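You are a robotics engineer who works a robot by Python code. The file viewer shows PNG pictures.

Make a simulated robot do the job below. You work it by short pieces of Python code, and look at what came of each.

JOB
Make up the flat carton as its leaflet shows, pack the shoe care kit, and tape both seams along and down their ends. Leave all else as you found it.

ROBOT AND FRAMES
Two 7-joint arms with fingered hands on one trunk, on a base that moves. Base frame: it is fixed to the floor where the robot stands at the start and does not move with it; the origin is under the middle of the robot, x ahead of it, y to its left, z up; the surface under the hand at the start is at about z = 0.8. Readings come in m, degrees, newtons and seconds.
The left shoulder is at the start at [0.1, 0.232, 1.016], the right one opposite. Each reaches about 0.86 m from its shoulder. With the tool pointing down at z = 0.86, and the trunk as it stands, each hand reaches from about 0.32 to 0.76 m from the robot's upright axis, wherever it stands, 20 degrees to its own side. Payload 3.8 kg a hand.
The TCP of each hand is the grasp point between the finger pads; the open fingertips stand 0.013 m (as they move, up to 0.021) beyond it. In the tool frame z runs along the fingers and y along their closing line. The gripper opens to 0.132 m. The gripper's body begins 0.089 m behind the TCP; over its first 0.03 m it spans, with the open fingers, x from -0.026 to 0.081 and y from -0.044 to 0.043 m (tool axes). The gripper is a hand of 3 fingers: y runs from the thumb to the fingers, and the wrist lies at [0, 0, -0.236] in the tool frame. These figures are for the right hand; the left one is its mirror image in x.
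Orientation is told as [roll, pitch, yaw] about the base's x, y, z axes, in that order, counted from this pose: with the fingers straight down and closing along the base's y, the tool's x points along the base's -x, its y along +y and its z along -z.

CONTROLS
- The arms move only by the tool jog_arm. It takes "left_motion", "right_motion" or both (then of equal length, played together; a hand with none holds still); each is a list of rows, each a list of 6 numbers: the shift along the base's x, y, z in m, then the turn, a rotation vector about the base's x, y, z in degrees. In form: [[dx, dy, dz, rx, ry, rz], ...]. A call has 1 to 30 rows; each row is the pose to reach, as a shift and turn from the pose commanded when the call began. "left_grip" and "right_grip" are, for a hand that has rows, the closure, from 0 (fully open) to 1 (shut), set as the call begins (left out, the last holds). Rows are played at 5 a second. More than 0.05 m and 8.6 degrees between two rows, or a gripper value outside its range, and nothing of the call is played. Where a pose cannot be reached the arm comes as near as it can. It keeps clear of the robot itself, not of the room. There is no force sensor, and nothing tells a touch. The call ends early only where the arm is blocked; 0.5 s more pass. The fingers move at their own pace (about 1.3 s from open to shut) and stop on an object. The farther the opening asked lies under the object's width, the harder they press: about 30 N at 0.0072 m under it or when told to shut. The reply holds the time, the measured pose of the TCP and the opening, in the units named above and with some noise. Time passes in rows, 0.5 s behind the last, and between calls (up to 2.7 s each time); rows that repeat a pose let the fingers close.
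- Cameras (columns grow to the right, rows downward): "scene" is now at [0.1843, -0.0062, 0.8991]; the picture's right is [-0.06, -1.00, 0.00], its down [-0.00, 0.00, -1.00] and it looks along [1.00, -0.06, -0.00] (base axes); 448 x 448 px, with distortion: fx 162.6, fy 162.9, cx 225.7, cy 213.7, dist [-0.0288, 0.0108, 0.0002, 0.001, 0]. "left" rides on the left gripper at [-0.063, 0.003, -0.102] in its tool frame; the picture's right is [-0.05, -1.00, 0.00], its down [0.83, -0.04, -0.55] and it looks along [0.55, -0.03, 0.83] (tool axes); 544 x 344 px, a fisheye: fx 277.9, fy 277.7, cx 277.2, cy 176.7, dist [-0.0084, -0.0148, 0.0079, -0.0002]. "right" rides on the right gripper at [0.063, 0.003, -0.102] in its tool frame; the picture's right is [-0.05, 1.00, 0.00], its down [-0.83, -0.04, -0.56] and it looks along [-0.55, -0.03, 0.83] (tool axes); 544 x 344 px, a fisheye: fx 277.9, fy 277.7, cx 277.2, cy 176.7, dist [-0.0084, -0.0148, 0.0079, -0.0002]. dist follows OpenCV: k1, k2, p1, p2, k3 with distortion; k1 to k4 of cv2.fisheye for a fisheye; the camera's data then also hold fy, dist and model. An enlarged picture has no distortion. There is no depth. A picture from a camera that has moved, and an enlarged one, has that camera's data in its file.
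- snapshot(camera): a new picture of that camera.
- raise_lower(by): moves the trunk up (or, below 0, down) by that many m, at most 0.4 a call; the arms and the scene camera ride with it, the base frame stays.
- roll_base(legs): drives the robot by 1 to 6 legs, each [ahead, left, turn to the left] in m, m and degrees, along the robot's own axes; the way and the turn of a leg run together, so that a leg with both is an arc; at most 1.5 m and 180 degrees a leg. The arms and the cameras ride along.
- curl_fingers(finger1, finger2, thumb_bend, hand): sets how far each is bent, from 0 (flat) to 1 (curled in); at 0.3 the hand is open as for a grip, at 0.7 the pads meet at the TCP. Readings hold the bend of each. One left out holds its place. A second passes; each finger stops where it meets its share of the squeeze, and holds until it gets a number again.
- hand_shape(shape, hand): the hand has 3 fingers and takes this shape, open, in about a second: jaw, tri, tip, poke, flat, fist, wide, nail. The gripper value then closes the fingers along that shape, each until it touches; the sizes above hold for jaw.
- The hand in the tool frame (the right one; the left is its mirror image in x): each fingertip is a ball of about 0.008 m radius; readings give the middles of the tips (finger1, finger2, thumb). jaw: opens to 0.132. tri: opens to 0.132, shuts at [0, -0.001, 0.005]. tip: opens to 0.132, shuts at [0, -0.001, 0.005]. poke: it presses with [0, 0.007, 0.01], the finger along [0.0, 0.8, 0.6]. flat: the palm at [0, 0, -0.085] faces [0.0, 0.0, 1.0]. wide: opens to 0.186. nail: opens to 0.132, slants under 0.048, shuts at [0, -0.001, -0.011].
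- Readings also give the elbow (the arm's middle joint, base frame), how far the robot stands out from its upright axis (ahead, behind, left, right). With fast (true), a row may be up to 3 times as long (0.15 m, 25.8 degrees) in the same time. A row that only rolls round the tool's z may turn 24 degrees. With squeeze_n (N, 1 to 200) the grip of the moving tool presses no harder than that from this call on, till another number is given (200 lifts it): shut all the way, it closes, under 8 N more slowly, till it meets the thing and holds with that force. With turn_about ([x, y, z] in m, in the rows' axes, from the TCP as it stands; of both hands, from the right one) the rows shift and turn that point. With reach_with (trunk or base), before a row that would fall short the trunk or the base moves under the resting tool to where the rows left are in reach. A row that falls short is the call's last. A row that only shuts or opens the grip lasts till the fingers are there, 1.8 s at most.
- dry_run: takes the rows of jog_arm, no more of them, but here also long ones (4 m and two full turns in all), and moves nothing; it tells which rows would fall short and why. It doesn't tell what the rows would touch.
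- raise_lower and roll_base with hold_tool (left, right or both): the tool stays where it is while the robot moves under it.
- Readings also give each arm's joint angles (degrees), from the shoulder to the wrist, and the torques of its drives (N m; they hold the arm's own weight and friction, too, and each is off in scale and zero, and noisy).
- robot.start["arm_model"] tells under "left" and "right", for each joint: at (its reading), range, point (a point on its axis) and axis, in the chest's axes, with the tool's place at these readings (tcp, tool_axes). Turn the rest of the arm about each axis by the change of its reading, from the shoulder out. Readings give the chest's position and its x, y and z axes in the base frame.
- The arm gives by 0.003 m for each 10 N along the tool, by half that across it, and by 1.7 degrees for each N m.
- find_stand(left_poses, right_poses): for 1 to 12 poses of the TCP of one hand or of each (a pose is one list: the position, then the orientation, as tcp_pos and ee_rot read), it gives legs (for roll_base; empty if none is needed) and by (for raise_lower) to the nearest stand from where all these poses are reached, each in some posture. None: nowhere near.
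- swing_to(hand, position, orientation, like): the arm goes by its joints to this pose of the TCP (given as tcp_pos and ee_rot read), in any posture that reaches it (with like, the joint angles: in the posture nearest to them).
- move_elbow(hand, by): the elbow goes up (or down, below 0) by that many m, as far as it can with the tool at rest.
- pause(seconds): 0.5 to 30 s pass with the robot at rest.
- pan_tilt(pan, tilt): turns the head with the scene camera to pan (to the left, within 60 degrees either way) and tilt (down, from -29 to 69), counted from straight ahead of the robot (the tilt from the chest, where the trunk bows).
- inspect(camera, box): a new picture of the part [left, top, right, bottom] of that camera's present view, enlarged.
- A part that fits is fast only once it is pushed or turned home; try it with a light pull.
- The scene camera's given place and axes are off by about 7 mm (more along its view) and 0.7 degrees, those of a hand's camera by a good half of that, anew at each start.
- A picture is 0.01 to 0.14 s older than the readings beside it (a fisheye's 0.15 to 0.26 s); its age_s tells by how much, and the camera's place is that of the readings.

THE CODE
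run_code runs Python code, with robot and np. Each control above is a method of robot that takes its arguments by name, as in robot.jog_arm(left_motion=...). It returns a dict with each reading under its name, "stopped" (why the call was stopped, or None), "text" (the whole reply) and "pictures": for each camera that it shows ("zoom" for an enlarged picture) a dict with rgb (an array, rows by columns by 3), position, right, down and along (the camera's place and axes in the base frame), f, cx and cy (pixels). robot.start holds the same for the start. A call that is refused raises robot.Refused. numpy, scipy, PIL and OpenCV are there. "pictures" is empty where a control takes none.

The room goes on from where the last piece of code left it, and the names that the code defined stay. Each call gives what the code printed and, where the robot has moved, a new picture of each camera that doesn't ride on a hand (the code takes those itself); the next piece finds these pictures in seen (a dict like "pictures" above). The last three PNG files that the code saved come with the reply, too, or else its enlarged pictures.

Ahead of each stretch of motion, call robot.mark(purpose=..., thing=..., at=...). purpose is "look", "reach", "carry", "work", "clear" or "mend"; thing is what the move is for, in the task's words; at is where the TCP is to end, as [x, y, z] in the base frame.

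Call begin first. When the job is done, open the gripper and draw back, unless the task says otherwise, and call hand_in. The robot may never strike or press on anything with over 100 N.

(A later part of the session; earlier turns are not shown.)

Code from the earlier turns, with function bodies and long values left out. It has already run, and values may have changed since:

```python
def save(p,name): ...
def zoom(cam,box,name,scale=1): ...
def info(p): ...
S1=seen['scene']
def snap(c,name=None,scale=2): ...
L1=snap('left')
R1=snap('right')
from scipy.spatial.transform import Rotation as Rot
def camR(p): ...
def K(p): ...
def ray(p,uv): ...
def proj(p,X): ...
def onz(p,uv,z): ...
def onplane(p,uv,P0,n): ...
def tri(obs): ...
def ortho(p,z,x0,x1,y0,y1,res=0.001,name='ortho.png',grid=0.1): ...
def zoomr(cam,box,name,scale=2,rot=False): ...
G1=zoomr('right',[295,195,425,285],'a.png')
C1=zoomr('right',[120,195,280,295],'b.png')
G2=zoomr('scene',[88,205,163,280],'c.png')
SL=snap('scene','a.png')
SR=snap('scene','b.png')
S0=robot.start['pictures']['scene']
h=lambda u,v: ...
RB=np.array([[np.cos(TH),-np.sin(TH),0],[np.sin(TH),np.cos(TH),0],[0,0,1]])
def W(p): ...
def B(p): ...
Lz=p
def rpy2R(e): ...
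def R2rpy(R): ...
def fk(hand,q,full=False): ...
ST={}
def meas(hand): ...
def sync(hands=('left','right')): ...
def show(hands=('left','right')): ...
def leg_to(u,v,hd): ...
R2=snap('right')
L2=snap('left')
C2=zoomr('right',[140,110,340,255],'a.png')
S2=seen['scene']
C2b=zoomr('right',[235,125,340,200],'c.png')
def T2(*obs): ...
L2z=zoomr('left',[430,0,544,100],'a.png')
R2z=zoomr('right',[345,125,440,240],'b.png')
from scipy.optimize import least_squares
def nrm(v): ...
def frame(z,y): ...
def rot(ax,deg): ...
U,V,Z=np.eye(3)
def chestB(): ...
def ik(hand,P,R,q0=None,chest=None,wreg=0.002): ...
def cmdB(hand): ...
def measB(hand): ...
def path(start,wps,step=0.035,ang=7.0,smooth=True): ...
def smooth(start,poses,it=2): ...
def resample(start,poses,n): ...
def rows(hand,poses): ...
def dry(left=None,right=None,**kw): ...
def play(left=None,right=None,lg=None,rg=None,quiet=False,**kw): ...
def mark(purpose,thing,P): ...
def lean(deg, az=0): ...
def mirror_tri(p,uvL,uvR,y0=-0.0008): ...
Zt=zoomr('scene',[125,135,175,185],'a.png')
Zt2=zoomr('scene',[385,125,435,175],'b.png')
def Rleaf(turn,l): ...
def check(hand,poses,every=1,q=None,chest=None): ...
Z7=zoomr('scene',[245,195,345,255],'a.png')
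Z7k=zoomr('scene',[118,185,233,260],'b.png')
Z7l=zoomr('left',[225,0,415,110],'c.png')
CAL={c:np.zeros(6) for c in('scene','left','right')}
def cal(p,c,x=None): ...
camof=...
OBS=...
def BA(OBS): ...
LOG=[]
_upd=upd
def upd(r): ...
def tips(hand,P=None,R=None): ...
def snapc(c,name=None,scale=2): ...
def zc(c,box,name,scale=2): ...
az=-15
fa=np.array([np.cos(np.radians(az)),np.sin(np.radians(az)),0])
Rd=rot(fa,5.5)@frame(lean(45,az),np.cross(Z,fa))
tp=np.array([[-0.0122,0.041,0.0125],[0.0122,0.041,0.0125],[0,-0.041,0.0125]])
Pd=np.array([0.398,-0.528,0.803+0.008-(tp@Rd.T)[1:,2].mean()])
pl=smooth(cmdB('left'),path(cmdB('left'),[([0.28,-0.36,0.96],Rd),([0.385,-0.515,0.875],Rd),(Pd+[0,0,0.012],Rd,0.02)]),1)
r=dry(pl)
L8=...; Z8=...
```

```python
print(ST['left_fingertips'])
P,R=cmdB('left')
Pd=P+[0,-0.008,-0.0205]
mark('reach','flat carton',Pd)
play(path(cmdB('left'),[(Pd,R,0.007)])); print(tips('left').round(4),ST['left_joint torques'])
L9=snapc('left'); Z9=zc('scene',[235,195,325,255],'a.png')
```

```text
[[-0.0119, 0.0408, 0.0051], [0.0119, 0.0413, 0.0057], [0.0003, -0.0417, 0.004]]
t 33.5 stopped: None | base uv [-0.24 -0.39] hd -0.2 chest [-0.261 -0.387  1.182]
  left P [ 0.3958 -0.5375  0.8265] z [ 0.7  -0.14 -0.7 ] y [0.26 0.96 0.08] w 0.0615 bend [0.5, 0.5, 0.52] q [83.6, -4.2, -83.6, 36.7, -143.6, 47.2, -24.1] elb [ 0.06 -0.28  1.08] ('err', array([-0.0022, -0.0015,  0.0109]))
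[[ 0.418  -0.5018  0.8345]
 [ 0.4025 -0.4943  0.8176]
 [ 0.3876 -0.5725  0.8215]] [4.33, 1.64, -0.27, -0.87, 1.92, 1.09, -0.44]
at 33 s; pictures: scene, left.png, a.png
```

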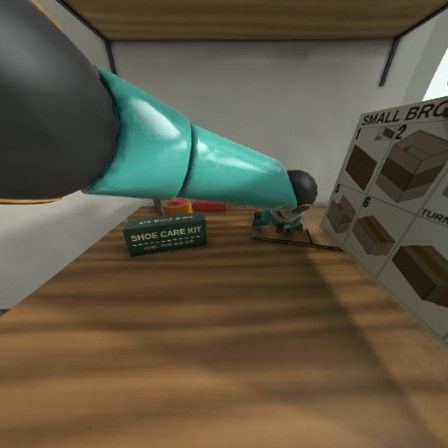

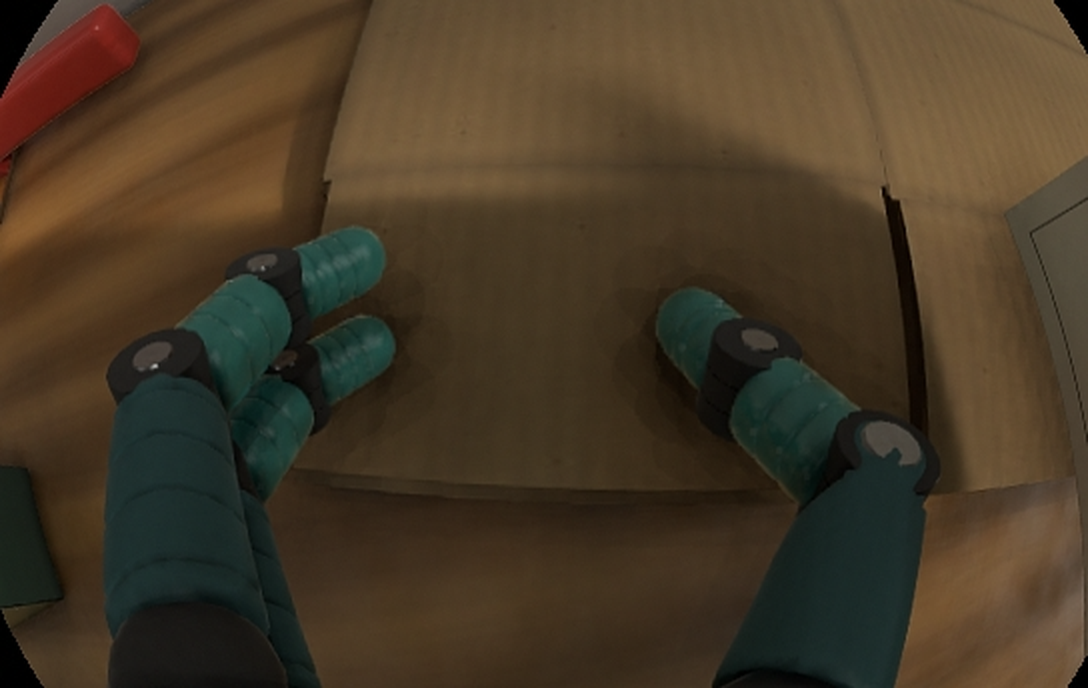

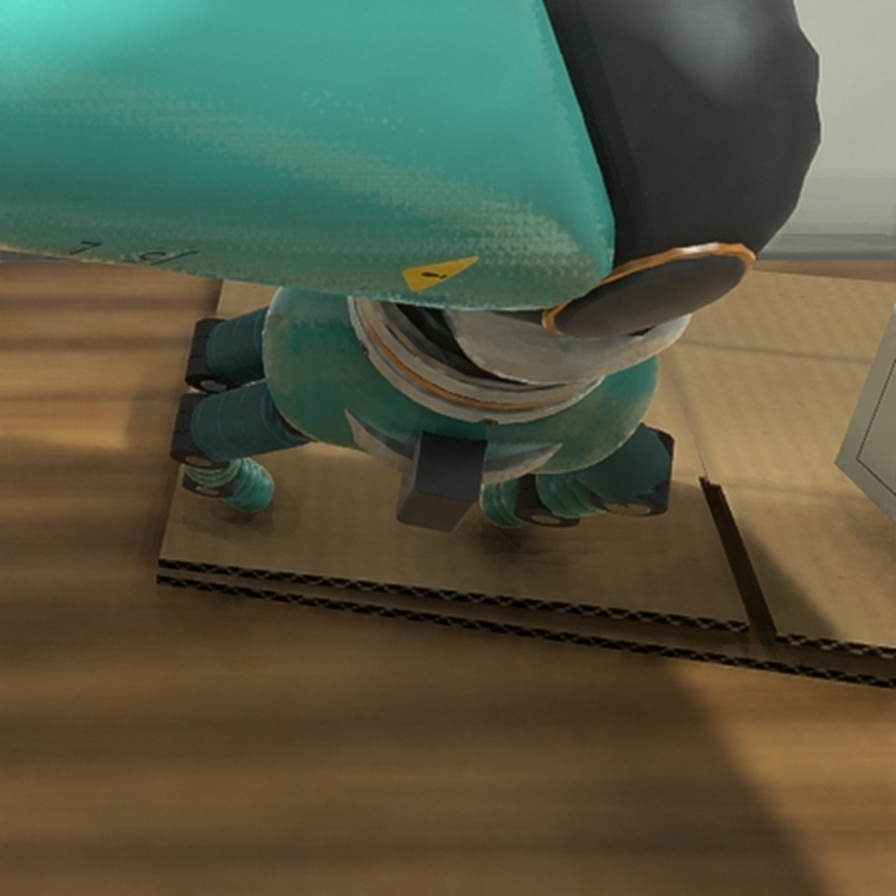

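```python
P0,R0d=cmdB('left'); P0=P0+[0,0,0.007]
tA=np.array([0.0003,-0.0405,0.004]); tB=np.array([0.012,0.0413,0.0057]); tM=(tA+tB)/2; axl=nrm(tB-tA)
M0=P0+R0d@tM; cr0=np.array([0.4609,-0.4834,M0[2]])
def dragpose(cr,turn,dl):
    Rz=rot(Z,turn); M=np.array([cr[0],cr[1],M0[2]])+Rz@(M0-cr0)
    R=Rz@R0d@rot(axl,dl); return (M-R@tM,R)
print(dragpose((0.1,-0.23),14.7,30)[1][:,2],dragpose((0.1,-0.23),14.7,-30)[1][:,2])
sg=30 if dragpose((0.1,-0.23),14.7,30)[1][2,2]<-0.9 else -30
ks=np.array([[0.4609,-0.4834,0,0],[0.42,-0.47,1,0.1],[0.30,-0.43,8,0.5],[0.17,-0.385,14,0.9],[0.115,-0.35,14.7,1],[0.10,-0.30,14.7,1],[0.10,-0.235,14.7,1]])
d=np.r_[0,np.cumsum(np.linalg.norm(np.diff(ks[:,:2],axis=0),axis=1))]
from scipy.interpolate import PchipInterpolator as PC
f=PC(d,ks); ss=np.linspace(0,1,27)[1:]; ss=d[-1]*(0.5*ss+0.5*(3*ss**2-2*ss**3))
pl=[(P0,R0d)]+[dragpose(f(s)[:2],f(s)[2],sg*f(s)[3]) for s in ss]
check('left',pl,6)
r=dry(pl)
if 'every row is in reach' in r['text']:
    mark('carry','flat carton',pl[-1][0])
    play(pl[:8]); print(ST['left_joint torques'])
    rest=pl[8:]
    L10=snapc('left')
```

```text
[ 0.26234408  0.0231486  -0.9646967 ] [ 0.96255586  0.09331619 -0.25451581]
0 [ 0.398 -0.536  0.823] {'q': array([  84.,   -6.,  -83.,   33., -142.,   47.,  -26.]), 'ep': 0.0, 'er': 0.0, 'elb': array([ 0.05, -0.29,  1.09]), 'wr': array([ 0.23, -0.51,  0.99])}
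6 [ 0.317 -0.512  0.822] {'q': array([  82.,    6.,  -84.,   66., -143.,   67.,  -14.]), 'ep': 0.0, 'er': 0.0, 'elb': array([ 0.08, -0.22,  1.09]), 'wr': array([ 0.17, -0.5 ,  1.01])}
12 [ 0.201 -0.478  0.822] {'q': array([  79.,   13.,  -81.,   89., -134.,   85.,   -2.]), 'ep': 0.0, 'er': 0.0, 'elb': array([ 0.08, -0.18,  1.08]), 'wr': array([ 0.1 , -0.48,  1.04])}
18 [ 0.079 -0.425  0.821] {'q': array([  73.,   19.,  -80.,  113., -129.,   96.,   13.]), 'ep': 0.0, 'er': 0.0, 'elb': array([ 0.08, -0.14,  1.06]), 'wr': array([ 0.02, -0.43,  1.05])}
24 [ 0.056 -0.325  0.821] {'q': array([  68.,   37.,  -82.,  130., -132.,   95.,   14.]), 'ep': 0.0, 'er': 0.0, 'elb': array([ 0.06, -0.04,  1.07]), 'wr': array([-0.01, -0.33,  1.05])}
26 [ 0.056 -0.302  0.821] {'q': array([  67.,   41.,  -82.,  133., -133.,   93.,   13.]), 'ep': 0.0, 'er': 0.0, 'elb': array([ 0.05, -0.01,  1.07]), 'wr': array([-0.01, -0.31,  1.05])}
every row is in reach
left fingertips at the last pose, as now bent (base frame): [[0.431, -0.062, 0.821], [0.408, -0.063, 0.815], [0.425, -0.14, 0.817]]
t 35.7 stopped: None | base uv [-0.24 -0.39] hd -0.2 chest [-0.259 -0.389  1.181]
  left P [ 0.2986 -0.5058  0.824 ] z [ 0.59 -0.05 -0.81] y [0.2  0.98 0.08] w 0.0666 bend [0.5, 0.5, 0.5] q [82.4, 8.6, -83.7, 71.4, -141.5, 70.5, -11.1] elb [ 0.09 -0.21  1.09] ('err', array([-0.0007,  0.0007,  0.0016]))
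[23.89, 3.06, 6.1, 0.24, -0.58, -0.06, -0.12]
at 36 s; pictures: scene, left.png
```

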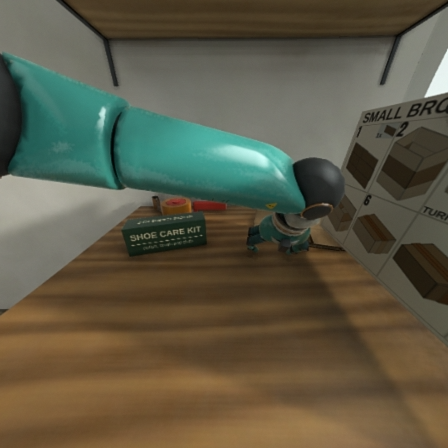

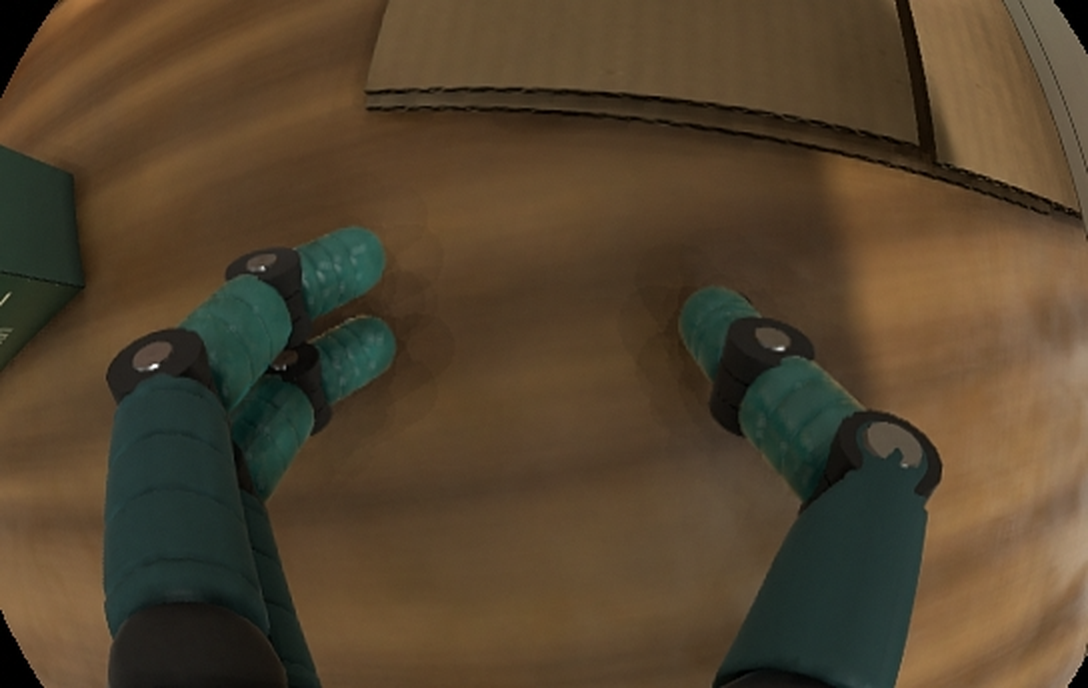

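```python
print('near-left corner now',B(onz(L10,[h(366,89),h(366,105),h(920,143)],0.803)).round(4))
print('before',B(onz(L8,[h(345,460),h(345,473),h(369,185),h(897,196)],0.803)).round(4))
# triangulate with the moving left camera
print('corner tri',B(tri([(L10,h(366,89)),(L8,h(345,460)),(cal(Z7,'scene'),h(52,542))])[0]),tri([(L10,h(366,89)),(L8,h(345,460)),(cal(Z7,'scene'),h(52,542))])[1])
print('crease tri',B(tri([(L9,h(325,181)),(L8,h(369,185)),(cal(Z7,'scene'),h(69,429))])[0]))
print('slot tri',B(tri([(L9,h(883,187)),(L8,h(897,196)),(Z9,h(700,479)),(Z8,h(598,505))])[0]))
t9=np.array([[0.418,-0.5018,0.8345],[0.4025,-0.4943,0.8176],[0.3876,-0.5725,0.8215]])
print(proj(Z9,W(t9))*2, proj(L9,W(t9))*2)
print('thumb tri',B(tri([(L9,h(690,322)),(Z9,h(508,500))])[0]),'f2',B(tri([(L9,h(365,343)),(Z9,h(251,490))])[0]))
Z10=zc('left',[160,20,330,110],'a.png')
```

```text
near-left corner now [[ 0.3811 -0.4636  0.803 ]
 [ 0.3753 -0.4634  0.803 ]
 [ 0.3408 -0.6286  0.803 ]]
before [[ 0.3816 -0.463   0.803 ]
 [ 0.3779 -0.4622  0.803 ]
 [ 0.4659 -0.4825  0.803 ]
 [ 0.4237 -0.6519  0.803 ]]
corner tri [ 0.38109216 -0.46374713  0.8030388 ] [0.0002, 0.0008, 0.0009]
crease tri [ 0.46561367 -0.48269317  0.80147495]
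slot tri [ 0.42143333 -0.6484499   0.80676942]
[[264.19519199 408.325157  ]
 [245.51190511 478.67982852]
 [511.94673543 491.22007673]] [[354.89593093 260.43576147]
 [360.291739   351.90077097]
 [700.41415524 331.20899277]]
thumb tri [ 0.39121739 -0.57255709  0.81648431] f2 [ 0.40509122 -0.49554008  0.81316557]
at 36 s; pictures: a.png
```

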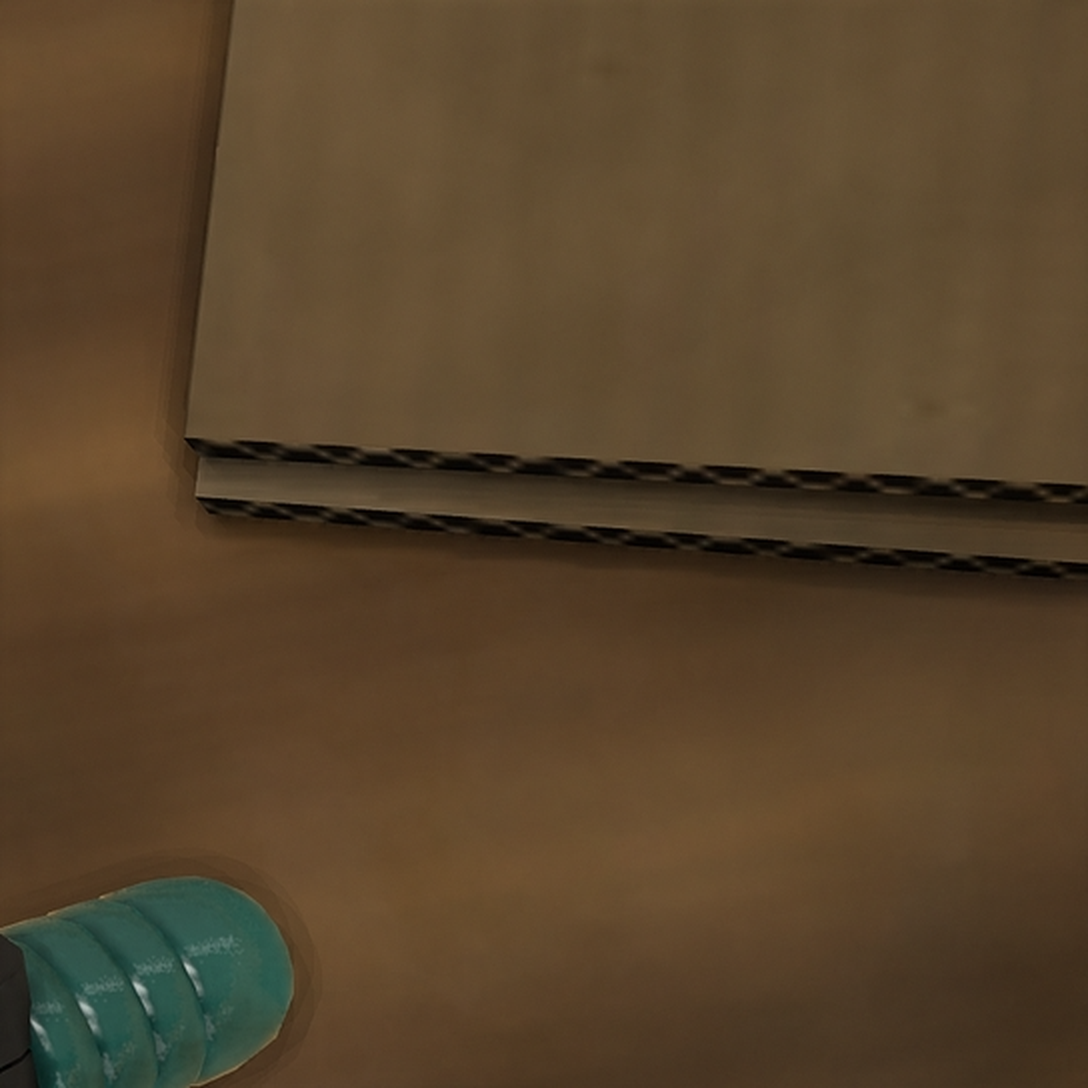

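```python
for p,c in((L8,'left'),(L9,'left'),(L10,'left'),(Z8,'scene'),(Z9,'scene')): camof[id(p)]=c
OBS['cnl']+= [(L10,(366,89)),(L8,(345,460))]
OBS['cncl']+=[(L8,(369,185)),(L9,(325,181))]
OBS['slot']=[(L9,(883,187)),(L8,(897,196)),(Z9,(700,479)),(Z8,(598,505))]
KN=[(Z9,(508,502),W(t9[2])),(Z9,(251,490),W(t9[1]))]
# fingertip balls in the hand cameras, tool frame
HK={'left':[((354,257),[-0.0119,0.0408,0.0051]),((365,344),[0.0119,0.0413,0.0057]),((711,320),[0.0003,-0.0417,0.004])],
    'right':[((765,256),[0.0123,0.0475,0.0052]),((755,346),[-0.0123,0.0475,0.0052]),((346,322),[0,-0.048,0.0043])]}
HC={'left':dict(position=np.array([-0.063,0.003,-0.102]),right=nrm([-0.052,-0.9987,0]),down=nrm([0.831,-0.043,-0.5547]),along=nrm([0.554,-0.029,0.832])),
    'right':dict(position=np.array([0.063,0.003,-0.102]),right=nrm([-0.052,0.9987,0]),down=nrm([-0.83,-0.044,-0.556]),along=nrm([-0.555,-0.029,0.8313]))}
for c in HC:
    HC[c].update({k:L1[k] for k in('f','fy','cx','cy','dist','model')})
    print(c,(proj(cal(HC[c],c),[x for _,x in HK[c]])*2).round(0).tolist(),(proj(HC[c],[x for _,x in HK[c]])*2).round(0).tolist())
def BA(OBS,zt=None):
    names=list(OBS); X0=np.array([tri([(cal(p,camof[id(p)]),h(*uv)) for p,uv in OBS[n]])[0] for n in names])
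    cs=['scene','left','right']
    def f(x):
        r=[];cc={}
        def res(p,c,uv,X,s):
            if id(p) not in cc: cc[id(p)]=(cal(p,c,x[6*cs.index(c):6*cs.index(c)+6]))
            q=cc[id(p)]; d=ray(q,h(*uv))[0]; v=X-q['position']; return list((v-d*(v@d))/s)
        for i,n in enumerate(names):
            for p,uv in OBS[n]: r+=res(p,camof[id(p)],uv,x[18+3*i:21+3*i],0.0015)
        for p,uv,X in KN: r+=res(p,camof[id(p)],uv,X,0.001)
        for c in HK:
            for uv,X in HK[c]: r+=res(HC[c],c,uv,np.array(X),0.0006)
        for i,c in enumerate(cs):
            s=1 if c=='scene' else 0.55
            r+=list(x[6*i:6*i+3]/(0.005*s))+list(x[6*i+3:6*i+6]/np.radians(0.5*s))
        return np.array(r)
    s=least_squares(f,np.r_[np.concatenate([CAL[c] for c in cs]),X0.ravel()],loss='soft_l1')
    for i,c in enumerate(cs): CAL[c]=s.x[6*i:6*i+6]; print(c,(CAL[c][:3]*1000).round(1),np.degrees(CAL[c][3:]).round(2))
    out={}
    for n in names:
        X,e=tri([(cal(p,camof[id(p)]),h(*uv)) for p,uv in OBS[n]]); out[n]=B(X); print(n,B(X).round(4),max(e))
    return out
PT=BA(OBS)
Pc=np.array([0.402,-0.534,0.8195])
pl=path(cmdB('left'),[([0.35,-0.52,0.842],R0d,0.03),(Pc+[0,0,0.018],R0d,0.03),(Pc,R0d,0.007)])
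mark('mend','flat carton',Pc)
play(pl); print(tips('left').round(4),ST['left_joint torques'])
```

```text
left [[355.0, 265.0], [366.0, 353.0], [722.0, 332.0]] [[370.0, 269.0], [380.0, 357.0], [732.0, 335.0]]
right [[778.0, 260.0], [763.0, 357.0], [344.0, 332.0]] [[767.0, 266.0], [753.0, 357.0], [352.0, 334.0]]
scene [-0.2 -1.6 -1.3] [-0.26  0.03 -0.03]
left [ 5.   2.1 -1.3] [0.4  0.18 0.22]
right [2.  2.8 2.9] [-0.14  0.53  0.06]
TNL [ 0.2902 -0.1443  0.8798] 0.0011
TFL [ 0.3442 -0.1293  0.8789] 0.0017
TFR [ 0.397  -0.3215  0.8792] 0.0013
TNR [ 0.3449 -0.3361  0.879 ] 0.0013
BNL [ 0.2897 -0.1443  0.8011] 0.001
BNR [ 0.3437 -0.3359  0.8005] 0.0015
hub [ 0.5435 -0.201   0.8569] 0.0007
plate [ 0.5287 -0.2761  0.8009] 0.0017
roller [ 0.5997 -0.0972  0.8565] 0.0007
blade [ 0.5775 -0.1074  0.8548] 0.0006
cfl [ 0.6419 -0.5357  0.8075] 0.0009
cncl [ 0.4608 -0.484   0.8072] 0.0013
cfcl [ 0.5627 -0.5107  0.8067] 0.0009
cnl [ 0.3788 -0.4643  0.8055] 0.0014
cns [ 0.3365 -0.6238  0.8123] 0.0005
cfcm [ 0.5222 -0.6766  0.8118] 0.0007
cnr [ 0.2716 -0.8565  0.8099] 0.0006
tFR [ 5.000e-04 -9.314e-01  7.972e-01] 0.0017
tFL [-6.000e-04 -3.400e-03  7.947e-01] 0.0025
lTL [ 0.1997 -0.2605  1.066 ] 0.0027
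lTR [ 0.1986 -0.6813  1.0658] 0.0012
slot [ 0.4172 -0.6466  0.8124] 0.001
t 37.6 stopped: None | base uv [-0.24 -0.39] hd -0.2 chest [-0.261 -0.388  1.181]
  left P [ 0.4005 -0.5361  0.8281] z [ 0.7  -0.13 -0.7 ] y [0.26 0.96 0.08] w 0.0645 bend [0.5, 0.5, 0.5] q [84.1, -4.4, -83.9, 35.5, -142.1, 46.7, -24.9] elb [ 0.06 -0.28  1.09] ('err', array([-0.0015, -0.0021,  0.0086]))
[[ 0.4225 -0.5003  0.8361]
 [ 0.407  -0.4951  0.8198]
 [ 0.3936 -0.5747  0.822 ]] [8.97, 2.84, 0.62, -0.84, 0.87, 1.48, -0.41]
at 38 s; pictures: scene
```

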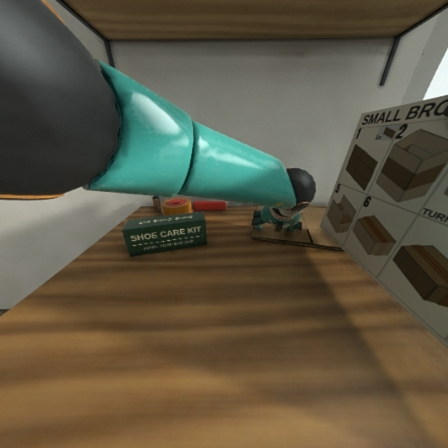

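```python
def jac(hand,st=None):
    st=st or ST; q=st[hand+'_joint angles']; P,T,pts,axs=fk(hand,q,True); cR=RB.T@np.array(st['chest axes']).T
    Jv=np.array([np.cross(axs[i],P-pts[i]) for i in range(7)]).T; return cR@Jv,cR@axs.T
def force(hand,tau0,st=None):
    st=st or ST; Jv,Jw=jac(hand,st); d=np.array(st[hand+'_joint torques'])-tau0
    w=1/np.array([1,1,.6,.6,.2,.2,.15])
    A=np.c_[Jv.T,Jw.T]*w[:,None]; A=np.r_[A,np.c_[np.zeros((3,3)),np.eye(3)*2]]
    x=np.linalg.lstsq(A,np.r_[d*w,0,0,0],rcond=None)[0]; return (-x).round(1)   # force on the hand, bench frame
tau0=np.array([24.3, 4.74, 4.22, -0.12, -0.77, -0.11, -0.06]); print(force('left',tau0))
mark('carry','flat carton',Pc+[-0.025,0.007,0])
play(path(cmdB('left'),[(Pc+[-0.025,0.007,0],R0d,0.007)])); print(tips('left').round(4),ST['left_joint torques'],force('left',tau0))
L11=snapc('left'); Z11=zc('scene',[235,195,325,255],'a.png')
```

```text
[-1.8 -0.1 24.3 -0.4  0.6 -0. ]
t 38.9 stopped: None | base uv [-0.24 -0.39] hd -0.2 chest [-0.258 -0.389  1.182]
  left P [ 0.3796 -0.5274  0.8271] z [ 0.71 -0.13 -0.7 ] y [0.25 0.97 0.07] w 0.0667 bend [0.5, 0.5, 0.5] q [83.4, 1.7, -85.5, 50.2, -146.9, 53.5, -16.2] elb [ 0.07 -0.25  1.08] ('err', array([ 0.0026, -0.0004,  0.0076]))
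[[ 0.4013 -0.4913  0.835 ]
 [ 0.3858 -0.4863  0.8187]
 [ 0.3717 -0.5691  0.8211]] [10.74, 0.82, 0.58, 1.42, 1.77, 1.1, -0.54] [ 8.2 -2.6 16.  -0.4  0.4  0.2]
at 39 s; pictures: scene, left.png, a.png
```

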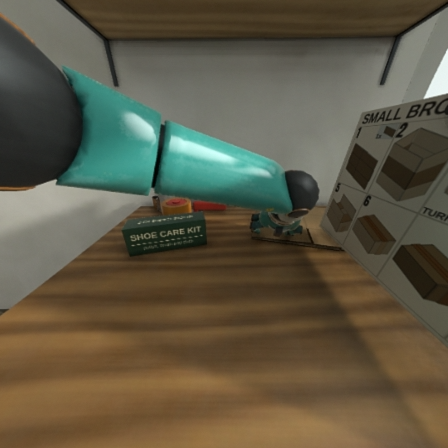

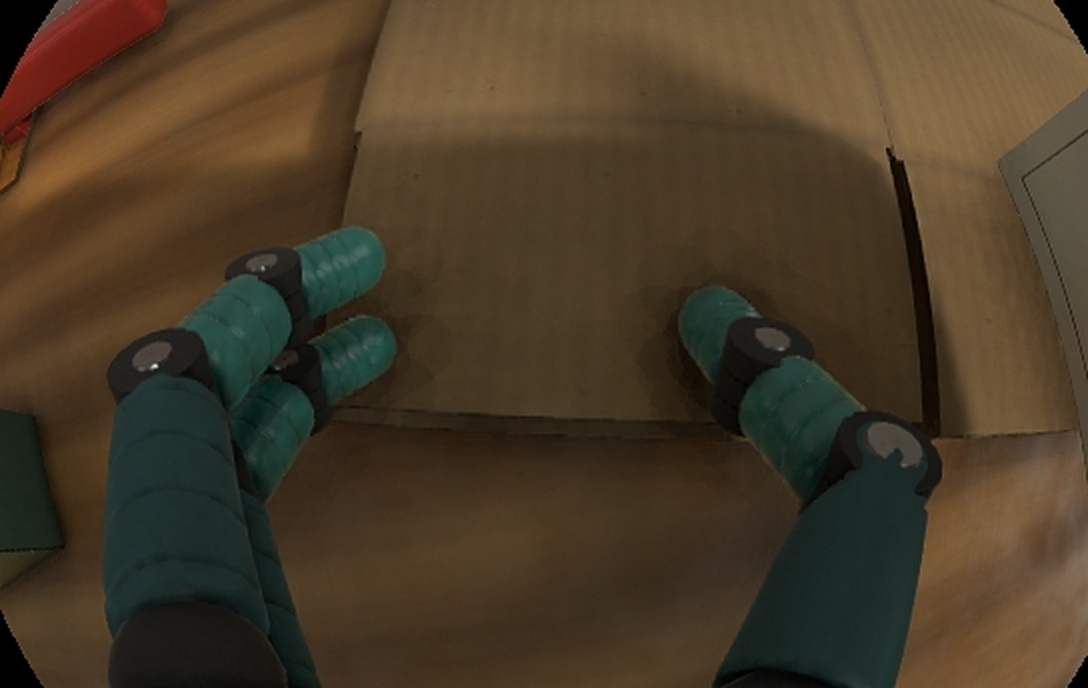

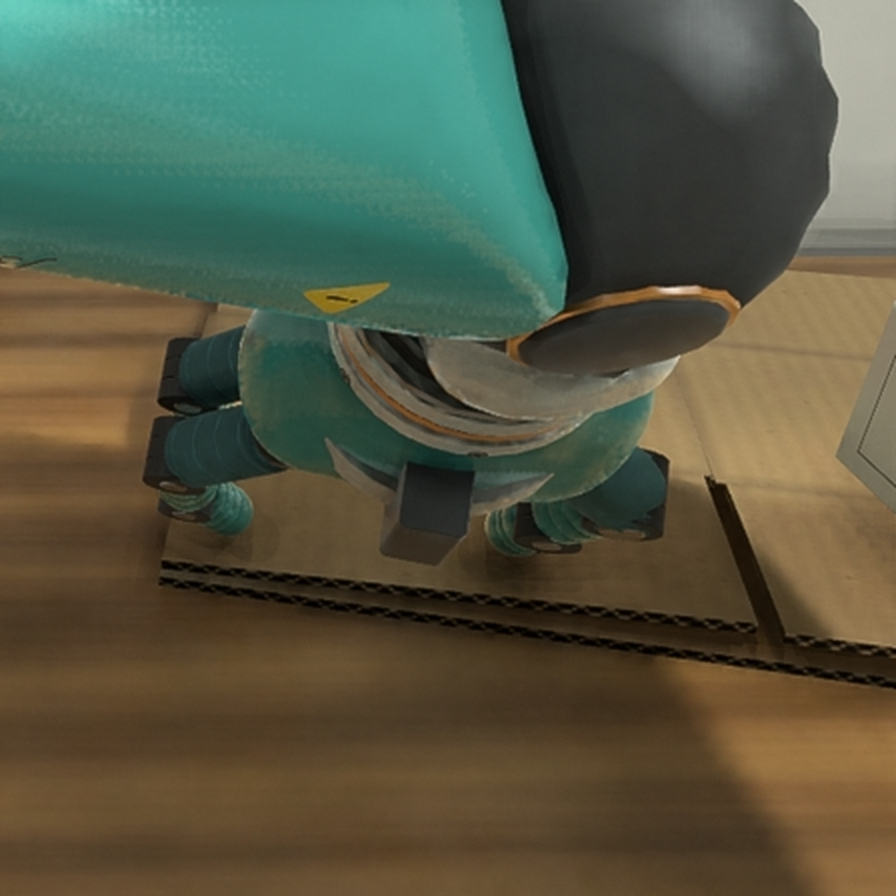

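```python
def toolpt(c,uv,x): return onplane(cal(HC[c],c),[h(*uv)],[x,0,0],[1,0,0])[0].round(4)
for b,f,t in((0.3,[(180,270),(140,357)],[(872,346),(888,440)]),(0.42,[(226,266),(135,360)],[(820,343),(915,455)]),(0.5,[(262,263),(152,354)],[(770,338),(893,442)])):
    print(b,'finger',[toolpt('left',u,-0.022) for u in f],'thumb',[toolpt('left',u,-0.010) for u in t])
print(0.7,[toolpt('right',u,0.022) for u in[(697,256),(842,346)]],[toolpt('right',u,0.010) for u in[(455,330),(293,413)]])
Z12=zc('left',[320,125,480,265],'a.png')
Z13=zc('scene',[275,220,315,245],'b.png')
```

```text
0.3 finger [array([-0.022 ,  0.0687, -0.0218]), array([-0.022 ,  0.0573, -0.0506])] thumb [array([-0.01  , -0.0703, -0.0185]), array([-0.01  , -0.0587, -0.0474])]
0.42 finger [array([-0.022 ,  0.058 , -0.0204]), array([-0.022 ,  0.0578, -0.0515])] thumb [array([-0.01  , -0.0571, -0.0187]), array([-0.01  , -0.0625, -0.0511])]
0.5 finger [array([-0.022 ,  0.0503, -0.0193]), array([-0.022 ,  0.0554, -0.0497])] thumb [array([-0.01  , -0.0461, -0.018 ]), array([-0.01  , -0.0595, -0.0479])]
0.7 [array([ 0.022 ,  0.0256, -0.0179]), array([ 0.022 ,  0.0392, -0.0464])] [array([ 0.01  , -0.0163, -0.0184]), array([ 0.01  , -0.0391, -0.0408])]
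at 39 s; pictures: a.png, b.png
```

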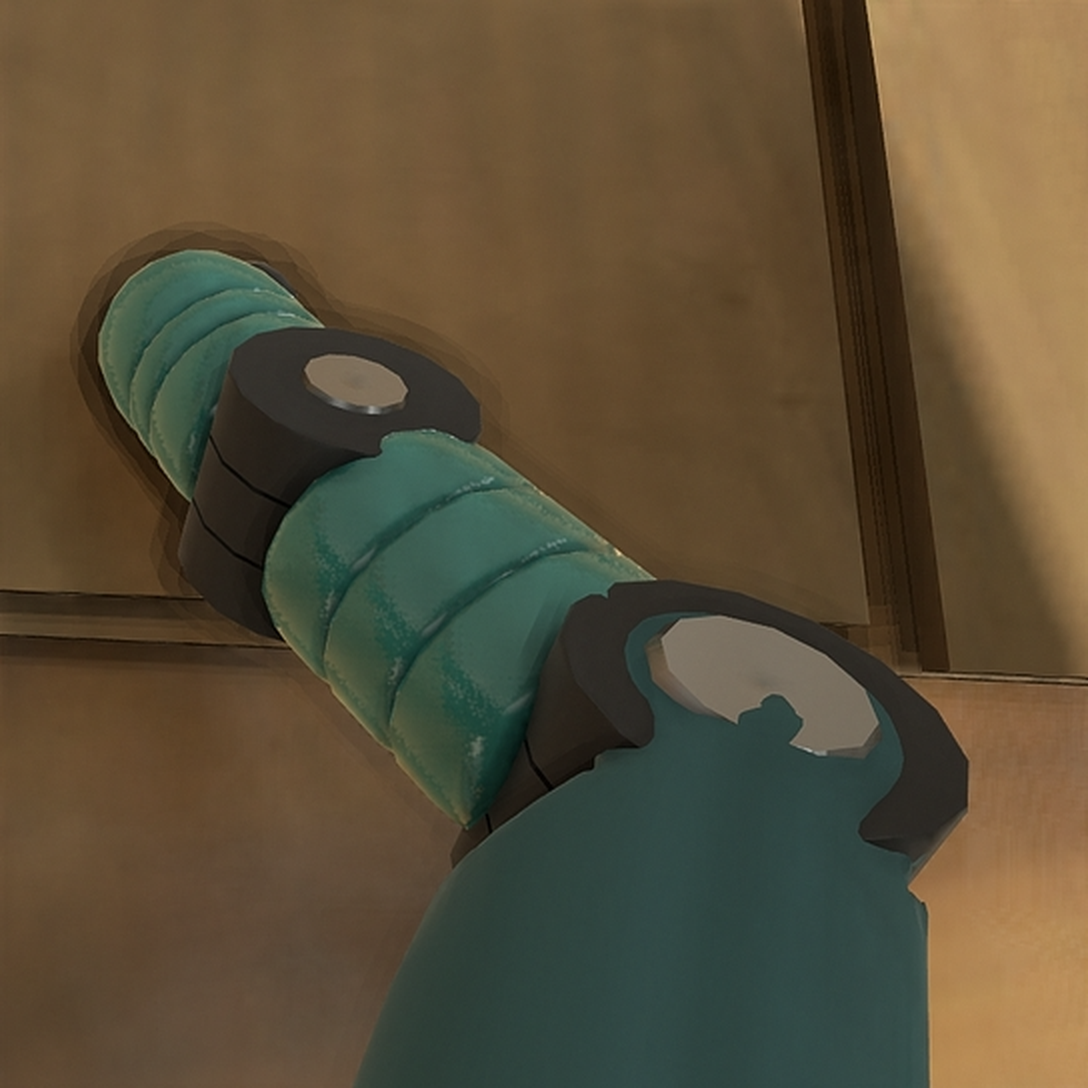

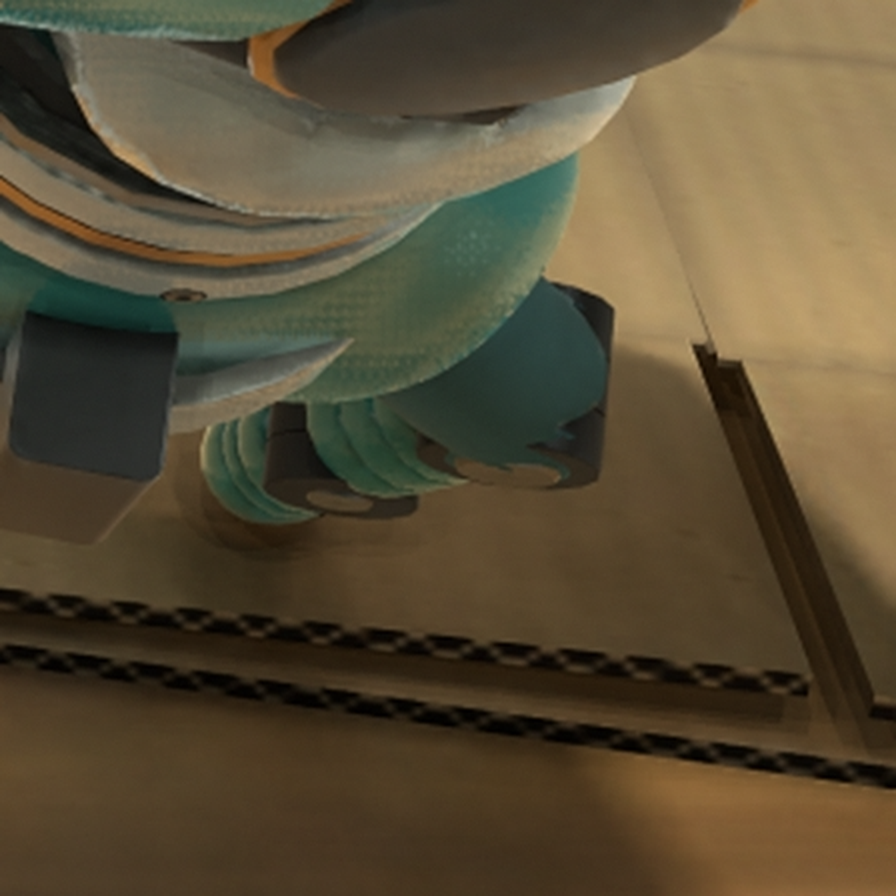

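```python
mark('mend','flat carton',[0.392,-0.565,0.84])
Pr,Rr=cmdB('right')
play(path(cmdB('left'),[([0.38,-0.53,0.84],R0d,0.02),([0.392,-0.562,0.84],R0d,0.02)]),path(cmdB('right'),[(Pr+[-0.01,0.01,0.03],Rr,0.01)]))
r=upd(robot.curl_fingers(finger1=0.2,finger2=0.2,thumb_bend=0.2,hand='left')); print(ST['left_fingertips'],tips('left').round(4),ST['left_joint torques'])
L12=snapc('left'); Z12=zc('scene',[235,195,345,260],'a.png')
```

```text
t 40.9 stopped: None | base uv [-0.24 -0.39] hd -0.2 chest [-0.259 -0.388  1.182]
  left P [ 0.3888 -0.563   0.8379] z [ 0.7  -0.12 -0.71] y [0.26 0.96 0.1 ] w 0.0668 bend [0.5, 0.5, 0.5] q [86.6, -9.5, -83.4, 30.7, -140.4, 48.9, -26.2] elb [ 0.05 -0.31  1.09] ('err', array([-0.0032, -0.001 , -0.0021]))
  right P [ 0.18   -0.6927  1.1235] z [ 0.    0.09 -1.  ] y [0.   1.   0.09] w 0.0026 bend [0.7, 0.7, 0.72] q [106.6, 85.3, -79.1, 102.6, 115.0, -93.9, -48.2] elb [-0.06 -0.88  1.31] ('err', array([-0.    , -0.0027, -0.0015]))
[[-0.012, 0.0848, 0.0013], [0.0117, 0.0844, 0.0013], [0.0, -0.0861, -0.0016]] [[ 0.4214 -0.4833  0.8553]
 [ 0.4055 -0.4779  0.8387]
 [ 0.3679 -0.6445  0.8324]] [24.65, 3.49, 3.09, -0.36, -0.57, -0.25, -0.1]
at 43 s; pictures: scene, left.png, a.png
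```

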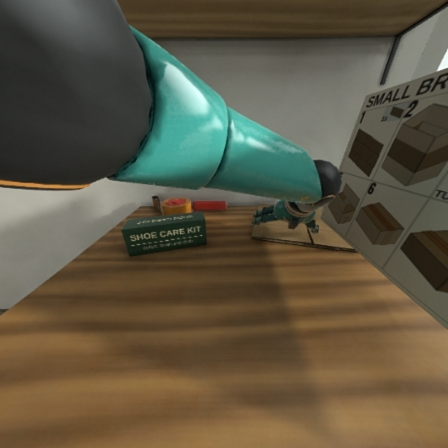

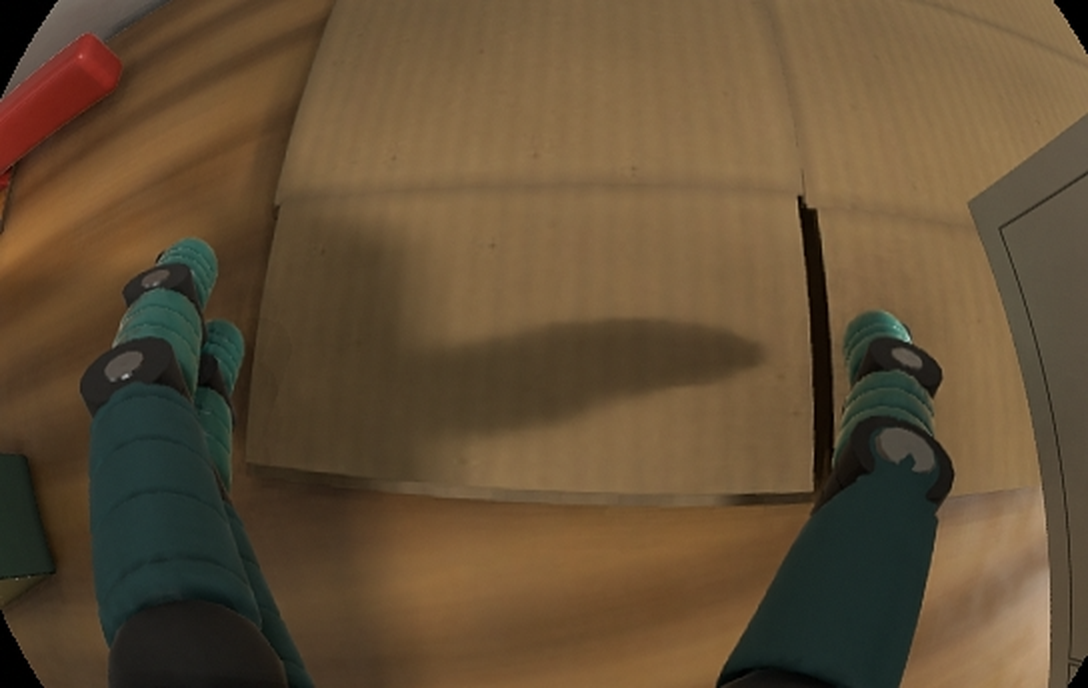

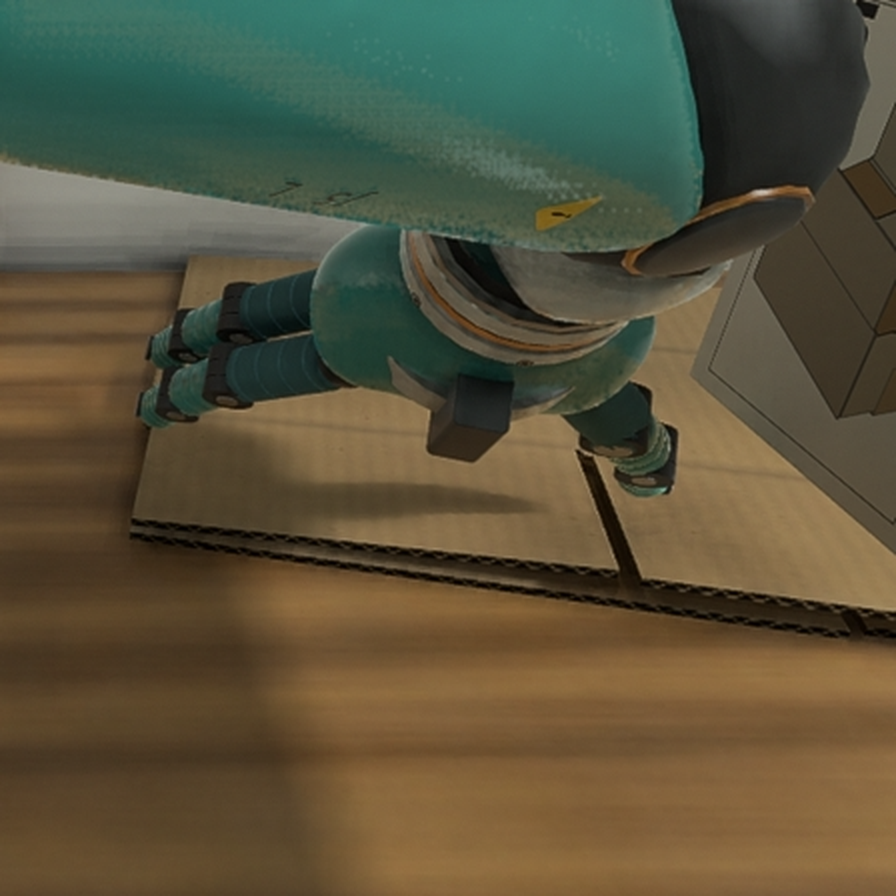

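```python
tau0=np.array(ST['left_joint torques'])
R1d=rot(fa,-4.1)@R0d
tA=np.array([0,-0.0861,-0.0012]); tB=np.array([0.012,0.0846,0.0013]); tM=(tA+tB)/2; axl=nrm(tB-tA)
print((R1d@tA).round(4),(R1d@tB).round(4))
Pc=np.array([0.389,-0.571,0.8065+0.008-(R1d@tB)[2]-0.004]); print(Pc)
mark('mend','flat carton',Pc)
play(path(cmdB('left'),[(Pc+[0,0,0.012],R1d,0.01),(Pc,R1d,0.006)])); print(tips('left').round(4),force('left',tau0))
mark('carry','flat carton',Pc+[-0.025,0.007,0])
play(path(cmdB('left'),[(Pc+[-0.025,0.007,0],R1d,0.007)])); print(tips('left').round(4),force('left',tau0))
L13=snapc('left'); Z13=zc('scene',[235,195,345,260],'a.png')
```

```text
[-0.0231 -0.0829 -0.0013] [ 0.0146  0.0839 -0.0073]
[ 0.389      -0.571       0.81783475]
t 44.1 stopped: None | base uv [-0.24 -0.39] hd -0.2 chest [-0.261 -0.388  1.181]
  left P [ 0.3883 -0.5718  0.8206] z [ 0.68 -0.17 -0.71] y [0.26 0.96 0.02] w 0.1561 bend [0.2, 0.2, 0.16] q [84.8, -12.8, -82.2, 23.2, -139.0, 42.1, -27.6] elb [ 0.04 -0.33  1.08] ('err', array([-0.0007, -0.0008,  0.0028]))
[[ 0.4196 -0.4925  0.8295]
 [ 0.4018 -0.4869  0.8141]
 [ 0.3651 -0.6554  0.8207]] [-3.   1.6 14.9 -0.2  0.4 -0. ]
t 45.2 stopped: None | base uv [-0.24 -0.39] hd -0.2 chest [-0.258 -0.388  1.181]
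  left P [ 0.3651 -0.5645  0.8212] z [ 0.69 -0.17 -0.7 ] y [0.25 0.97 0.01] w 0.1553 bend [0.2, 0.19, 0.17] q [83.7, -4.1, -85.1, 43.7, -145.3, 50.6, -15.6] elb [ 0.06 -0.28  1.08] ('err', array([ 0.0011, -0.0005,  0.0034]))
[[ 0.3957 -0.485   0.8298]
 [ 0.3779 -0.4796  0.8143]
 [ 0.342  -0.6464  0.8215]] [ 4.  -2.1  8.6 -0.2  0.2 -0. ]
at 45 s; pictures: scene, left.png, a.png
```

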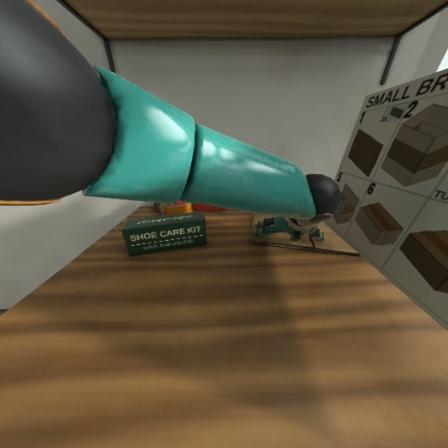

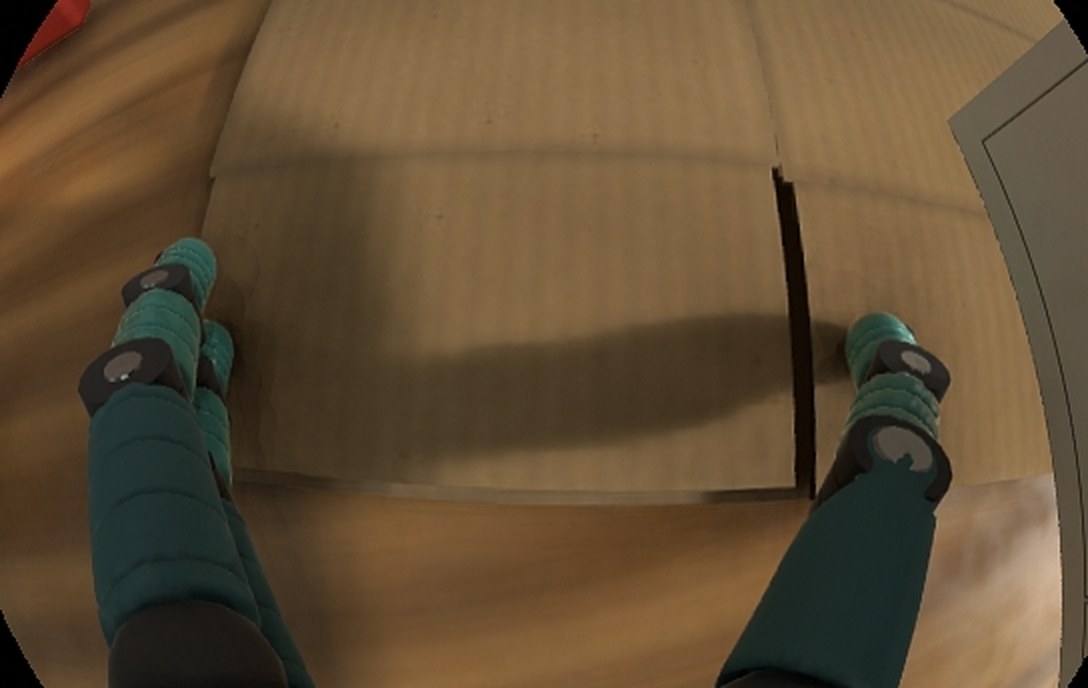

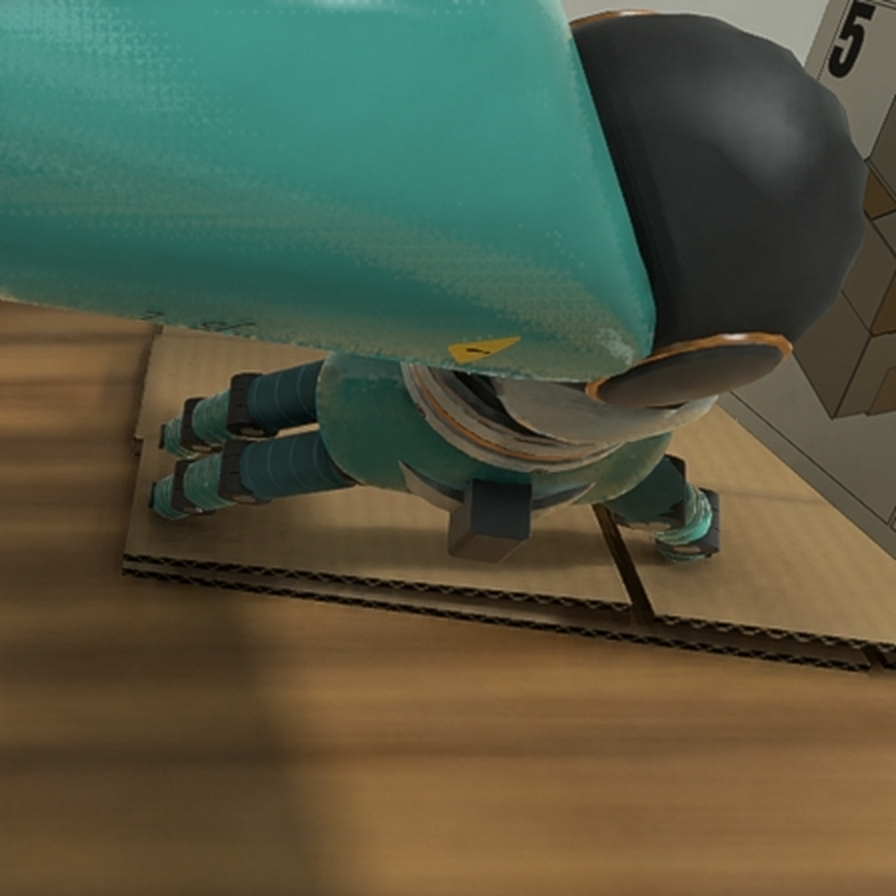

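```python
P0,R0d=cmdB('left'); P0=P0+[0,0,-0.0005]
M0=P0+R0d@tM; cr0=np.array([0.437,-0.4765,M0[2]])
sg=34 if dragpose((0.1,-0.23),14.7,30)[1][2,2]<-0.9 else -34
ks=np.array([[0.437,-0.4765,0,0],[0.40,-0.46,1,0.1],[0.30,-0.42,8,0.55],[0.18,-0.38,14,0.95],[0.13,-0.345,14.7,1],[0.112,-0.30,14.7,1],[0.11,-0.235,14.7,1]])
d=np.r_[0,np.cumsum(np.linalg.norm(np.diff(ks[:,:2],axis=0),axis=1))]
f=PC(d,ks); ss=np.linspace(0,1,27)[1:]; ss=d[-1]*(0.5*ss+0.5*(3*ss**2-2*ss**3))
pl=[dragpose(f(s)[:2],f(s)[2],sg*f(s)[3]) for s in ss]
check('left',pl,8)
r=dry(pl)
if 'every row is in reach' in r['text']:
    mark('carry','flat carton',pl[-1][0])
    play(pl); print(tips('left').round(4),ST['left_joint torques'])
    L14=snapc('left'); R14=snapc('right')
```

```text
0 [ 0.356 -0.56   0.817] {'q': array([  83.,   -2.,  -86.,   48., -146.,   53.,  -15.]), 'ep': 0.0, 'er': 0.0, 'elb': array([ 0.06, -0.27,  1.08]), 'wr': array([ 0.19, -0.52,  0.99])}
8 [ 0.248 -0.519  0.816] {'q': array([  82.,    7.,  -82.,   74., -133.,   74.,   -8.]), 'ep': 0.0, 'er': 0.0, 'elb': array([ 0.08, -0.22,  1.09]), 'wr': array([ 0.14, -0.51,  1.03])}
16 [ 0.102 -0.465  0.814] {'q': array([  76.,   15.,  -79.,  102., -124.,   89.,    9.]), 'ep': 0.0, 'er': 0.0, 'elb': array([ 0.08, -0.17,  1.07]), 'wr': array([ 0.05, -0.46,  1.05])}
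24 [ 0.063 -0.348  0.814] {'q': array([  69.,   35.,  -81.,  125., -127.,   90.,   13.]), 'ep': 0.0, 'er': 0.0, 'elb': array([ 0.07, -0.05,  1.07]), 'wr': array([ 0.02, -0.34,  1.05])}
25 [ 0.063 -0.338  0.814] {'q': array([  69.,   37.,  -81.,  127., -128.,   90.,   12.]), 'ep': 0.0, 'er': 0.0, 'elb': array([ 0.06, -0.04,  1.07]), 'wr': array([ 0.02, -0.34,  1.05])}
every row is in reach
left fingertips at the last pose, as now bent (base frame): [[0.437, -0.054, 0.815], [0.413, -0.056, 0.812], [0.441, -0.225, 0.817]]
t 50.8 stopped: None | base uv [-0.24 -0.39] hd -0.2 chest [-0.258 -0.388  1.182]
  left P [ 0.0636 -0.3359  0.8148] z [ 0.2  -0.02 -0.98] y [ 0.04  1.   -0.01] w 0.1546 bend [0.2, 0.2, 0.18] q [68.9, 37.2, -81.3, 126.9, -127.9, 89.5, 12.0] elb [ 0.06 -0.04  1.07] ('err', array([0.0003, 0.0023, 0.0006]))
[[ 0.0787 -0.2516  0.815 ]
 [ 0.0546 -0.2514  0.8112]
 [ 0.0607 -0.4205  0.8161]] [17.53, 4.04, 5.72, 1.67, -0.18, 0.21, -0.08]
at 51 s; pictures: scene, left.png, right.png
```

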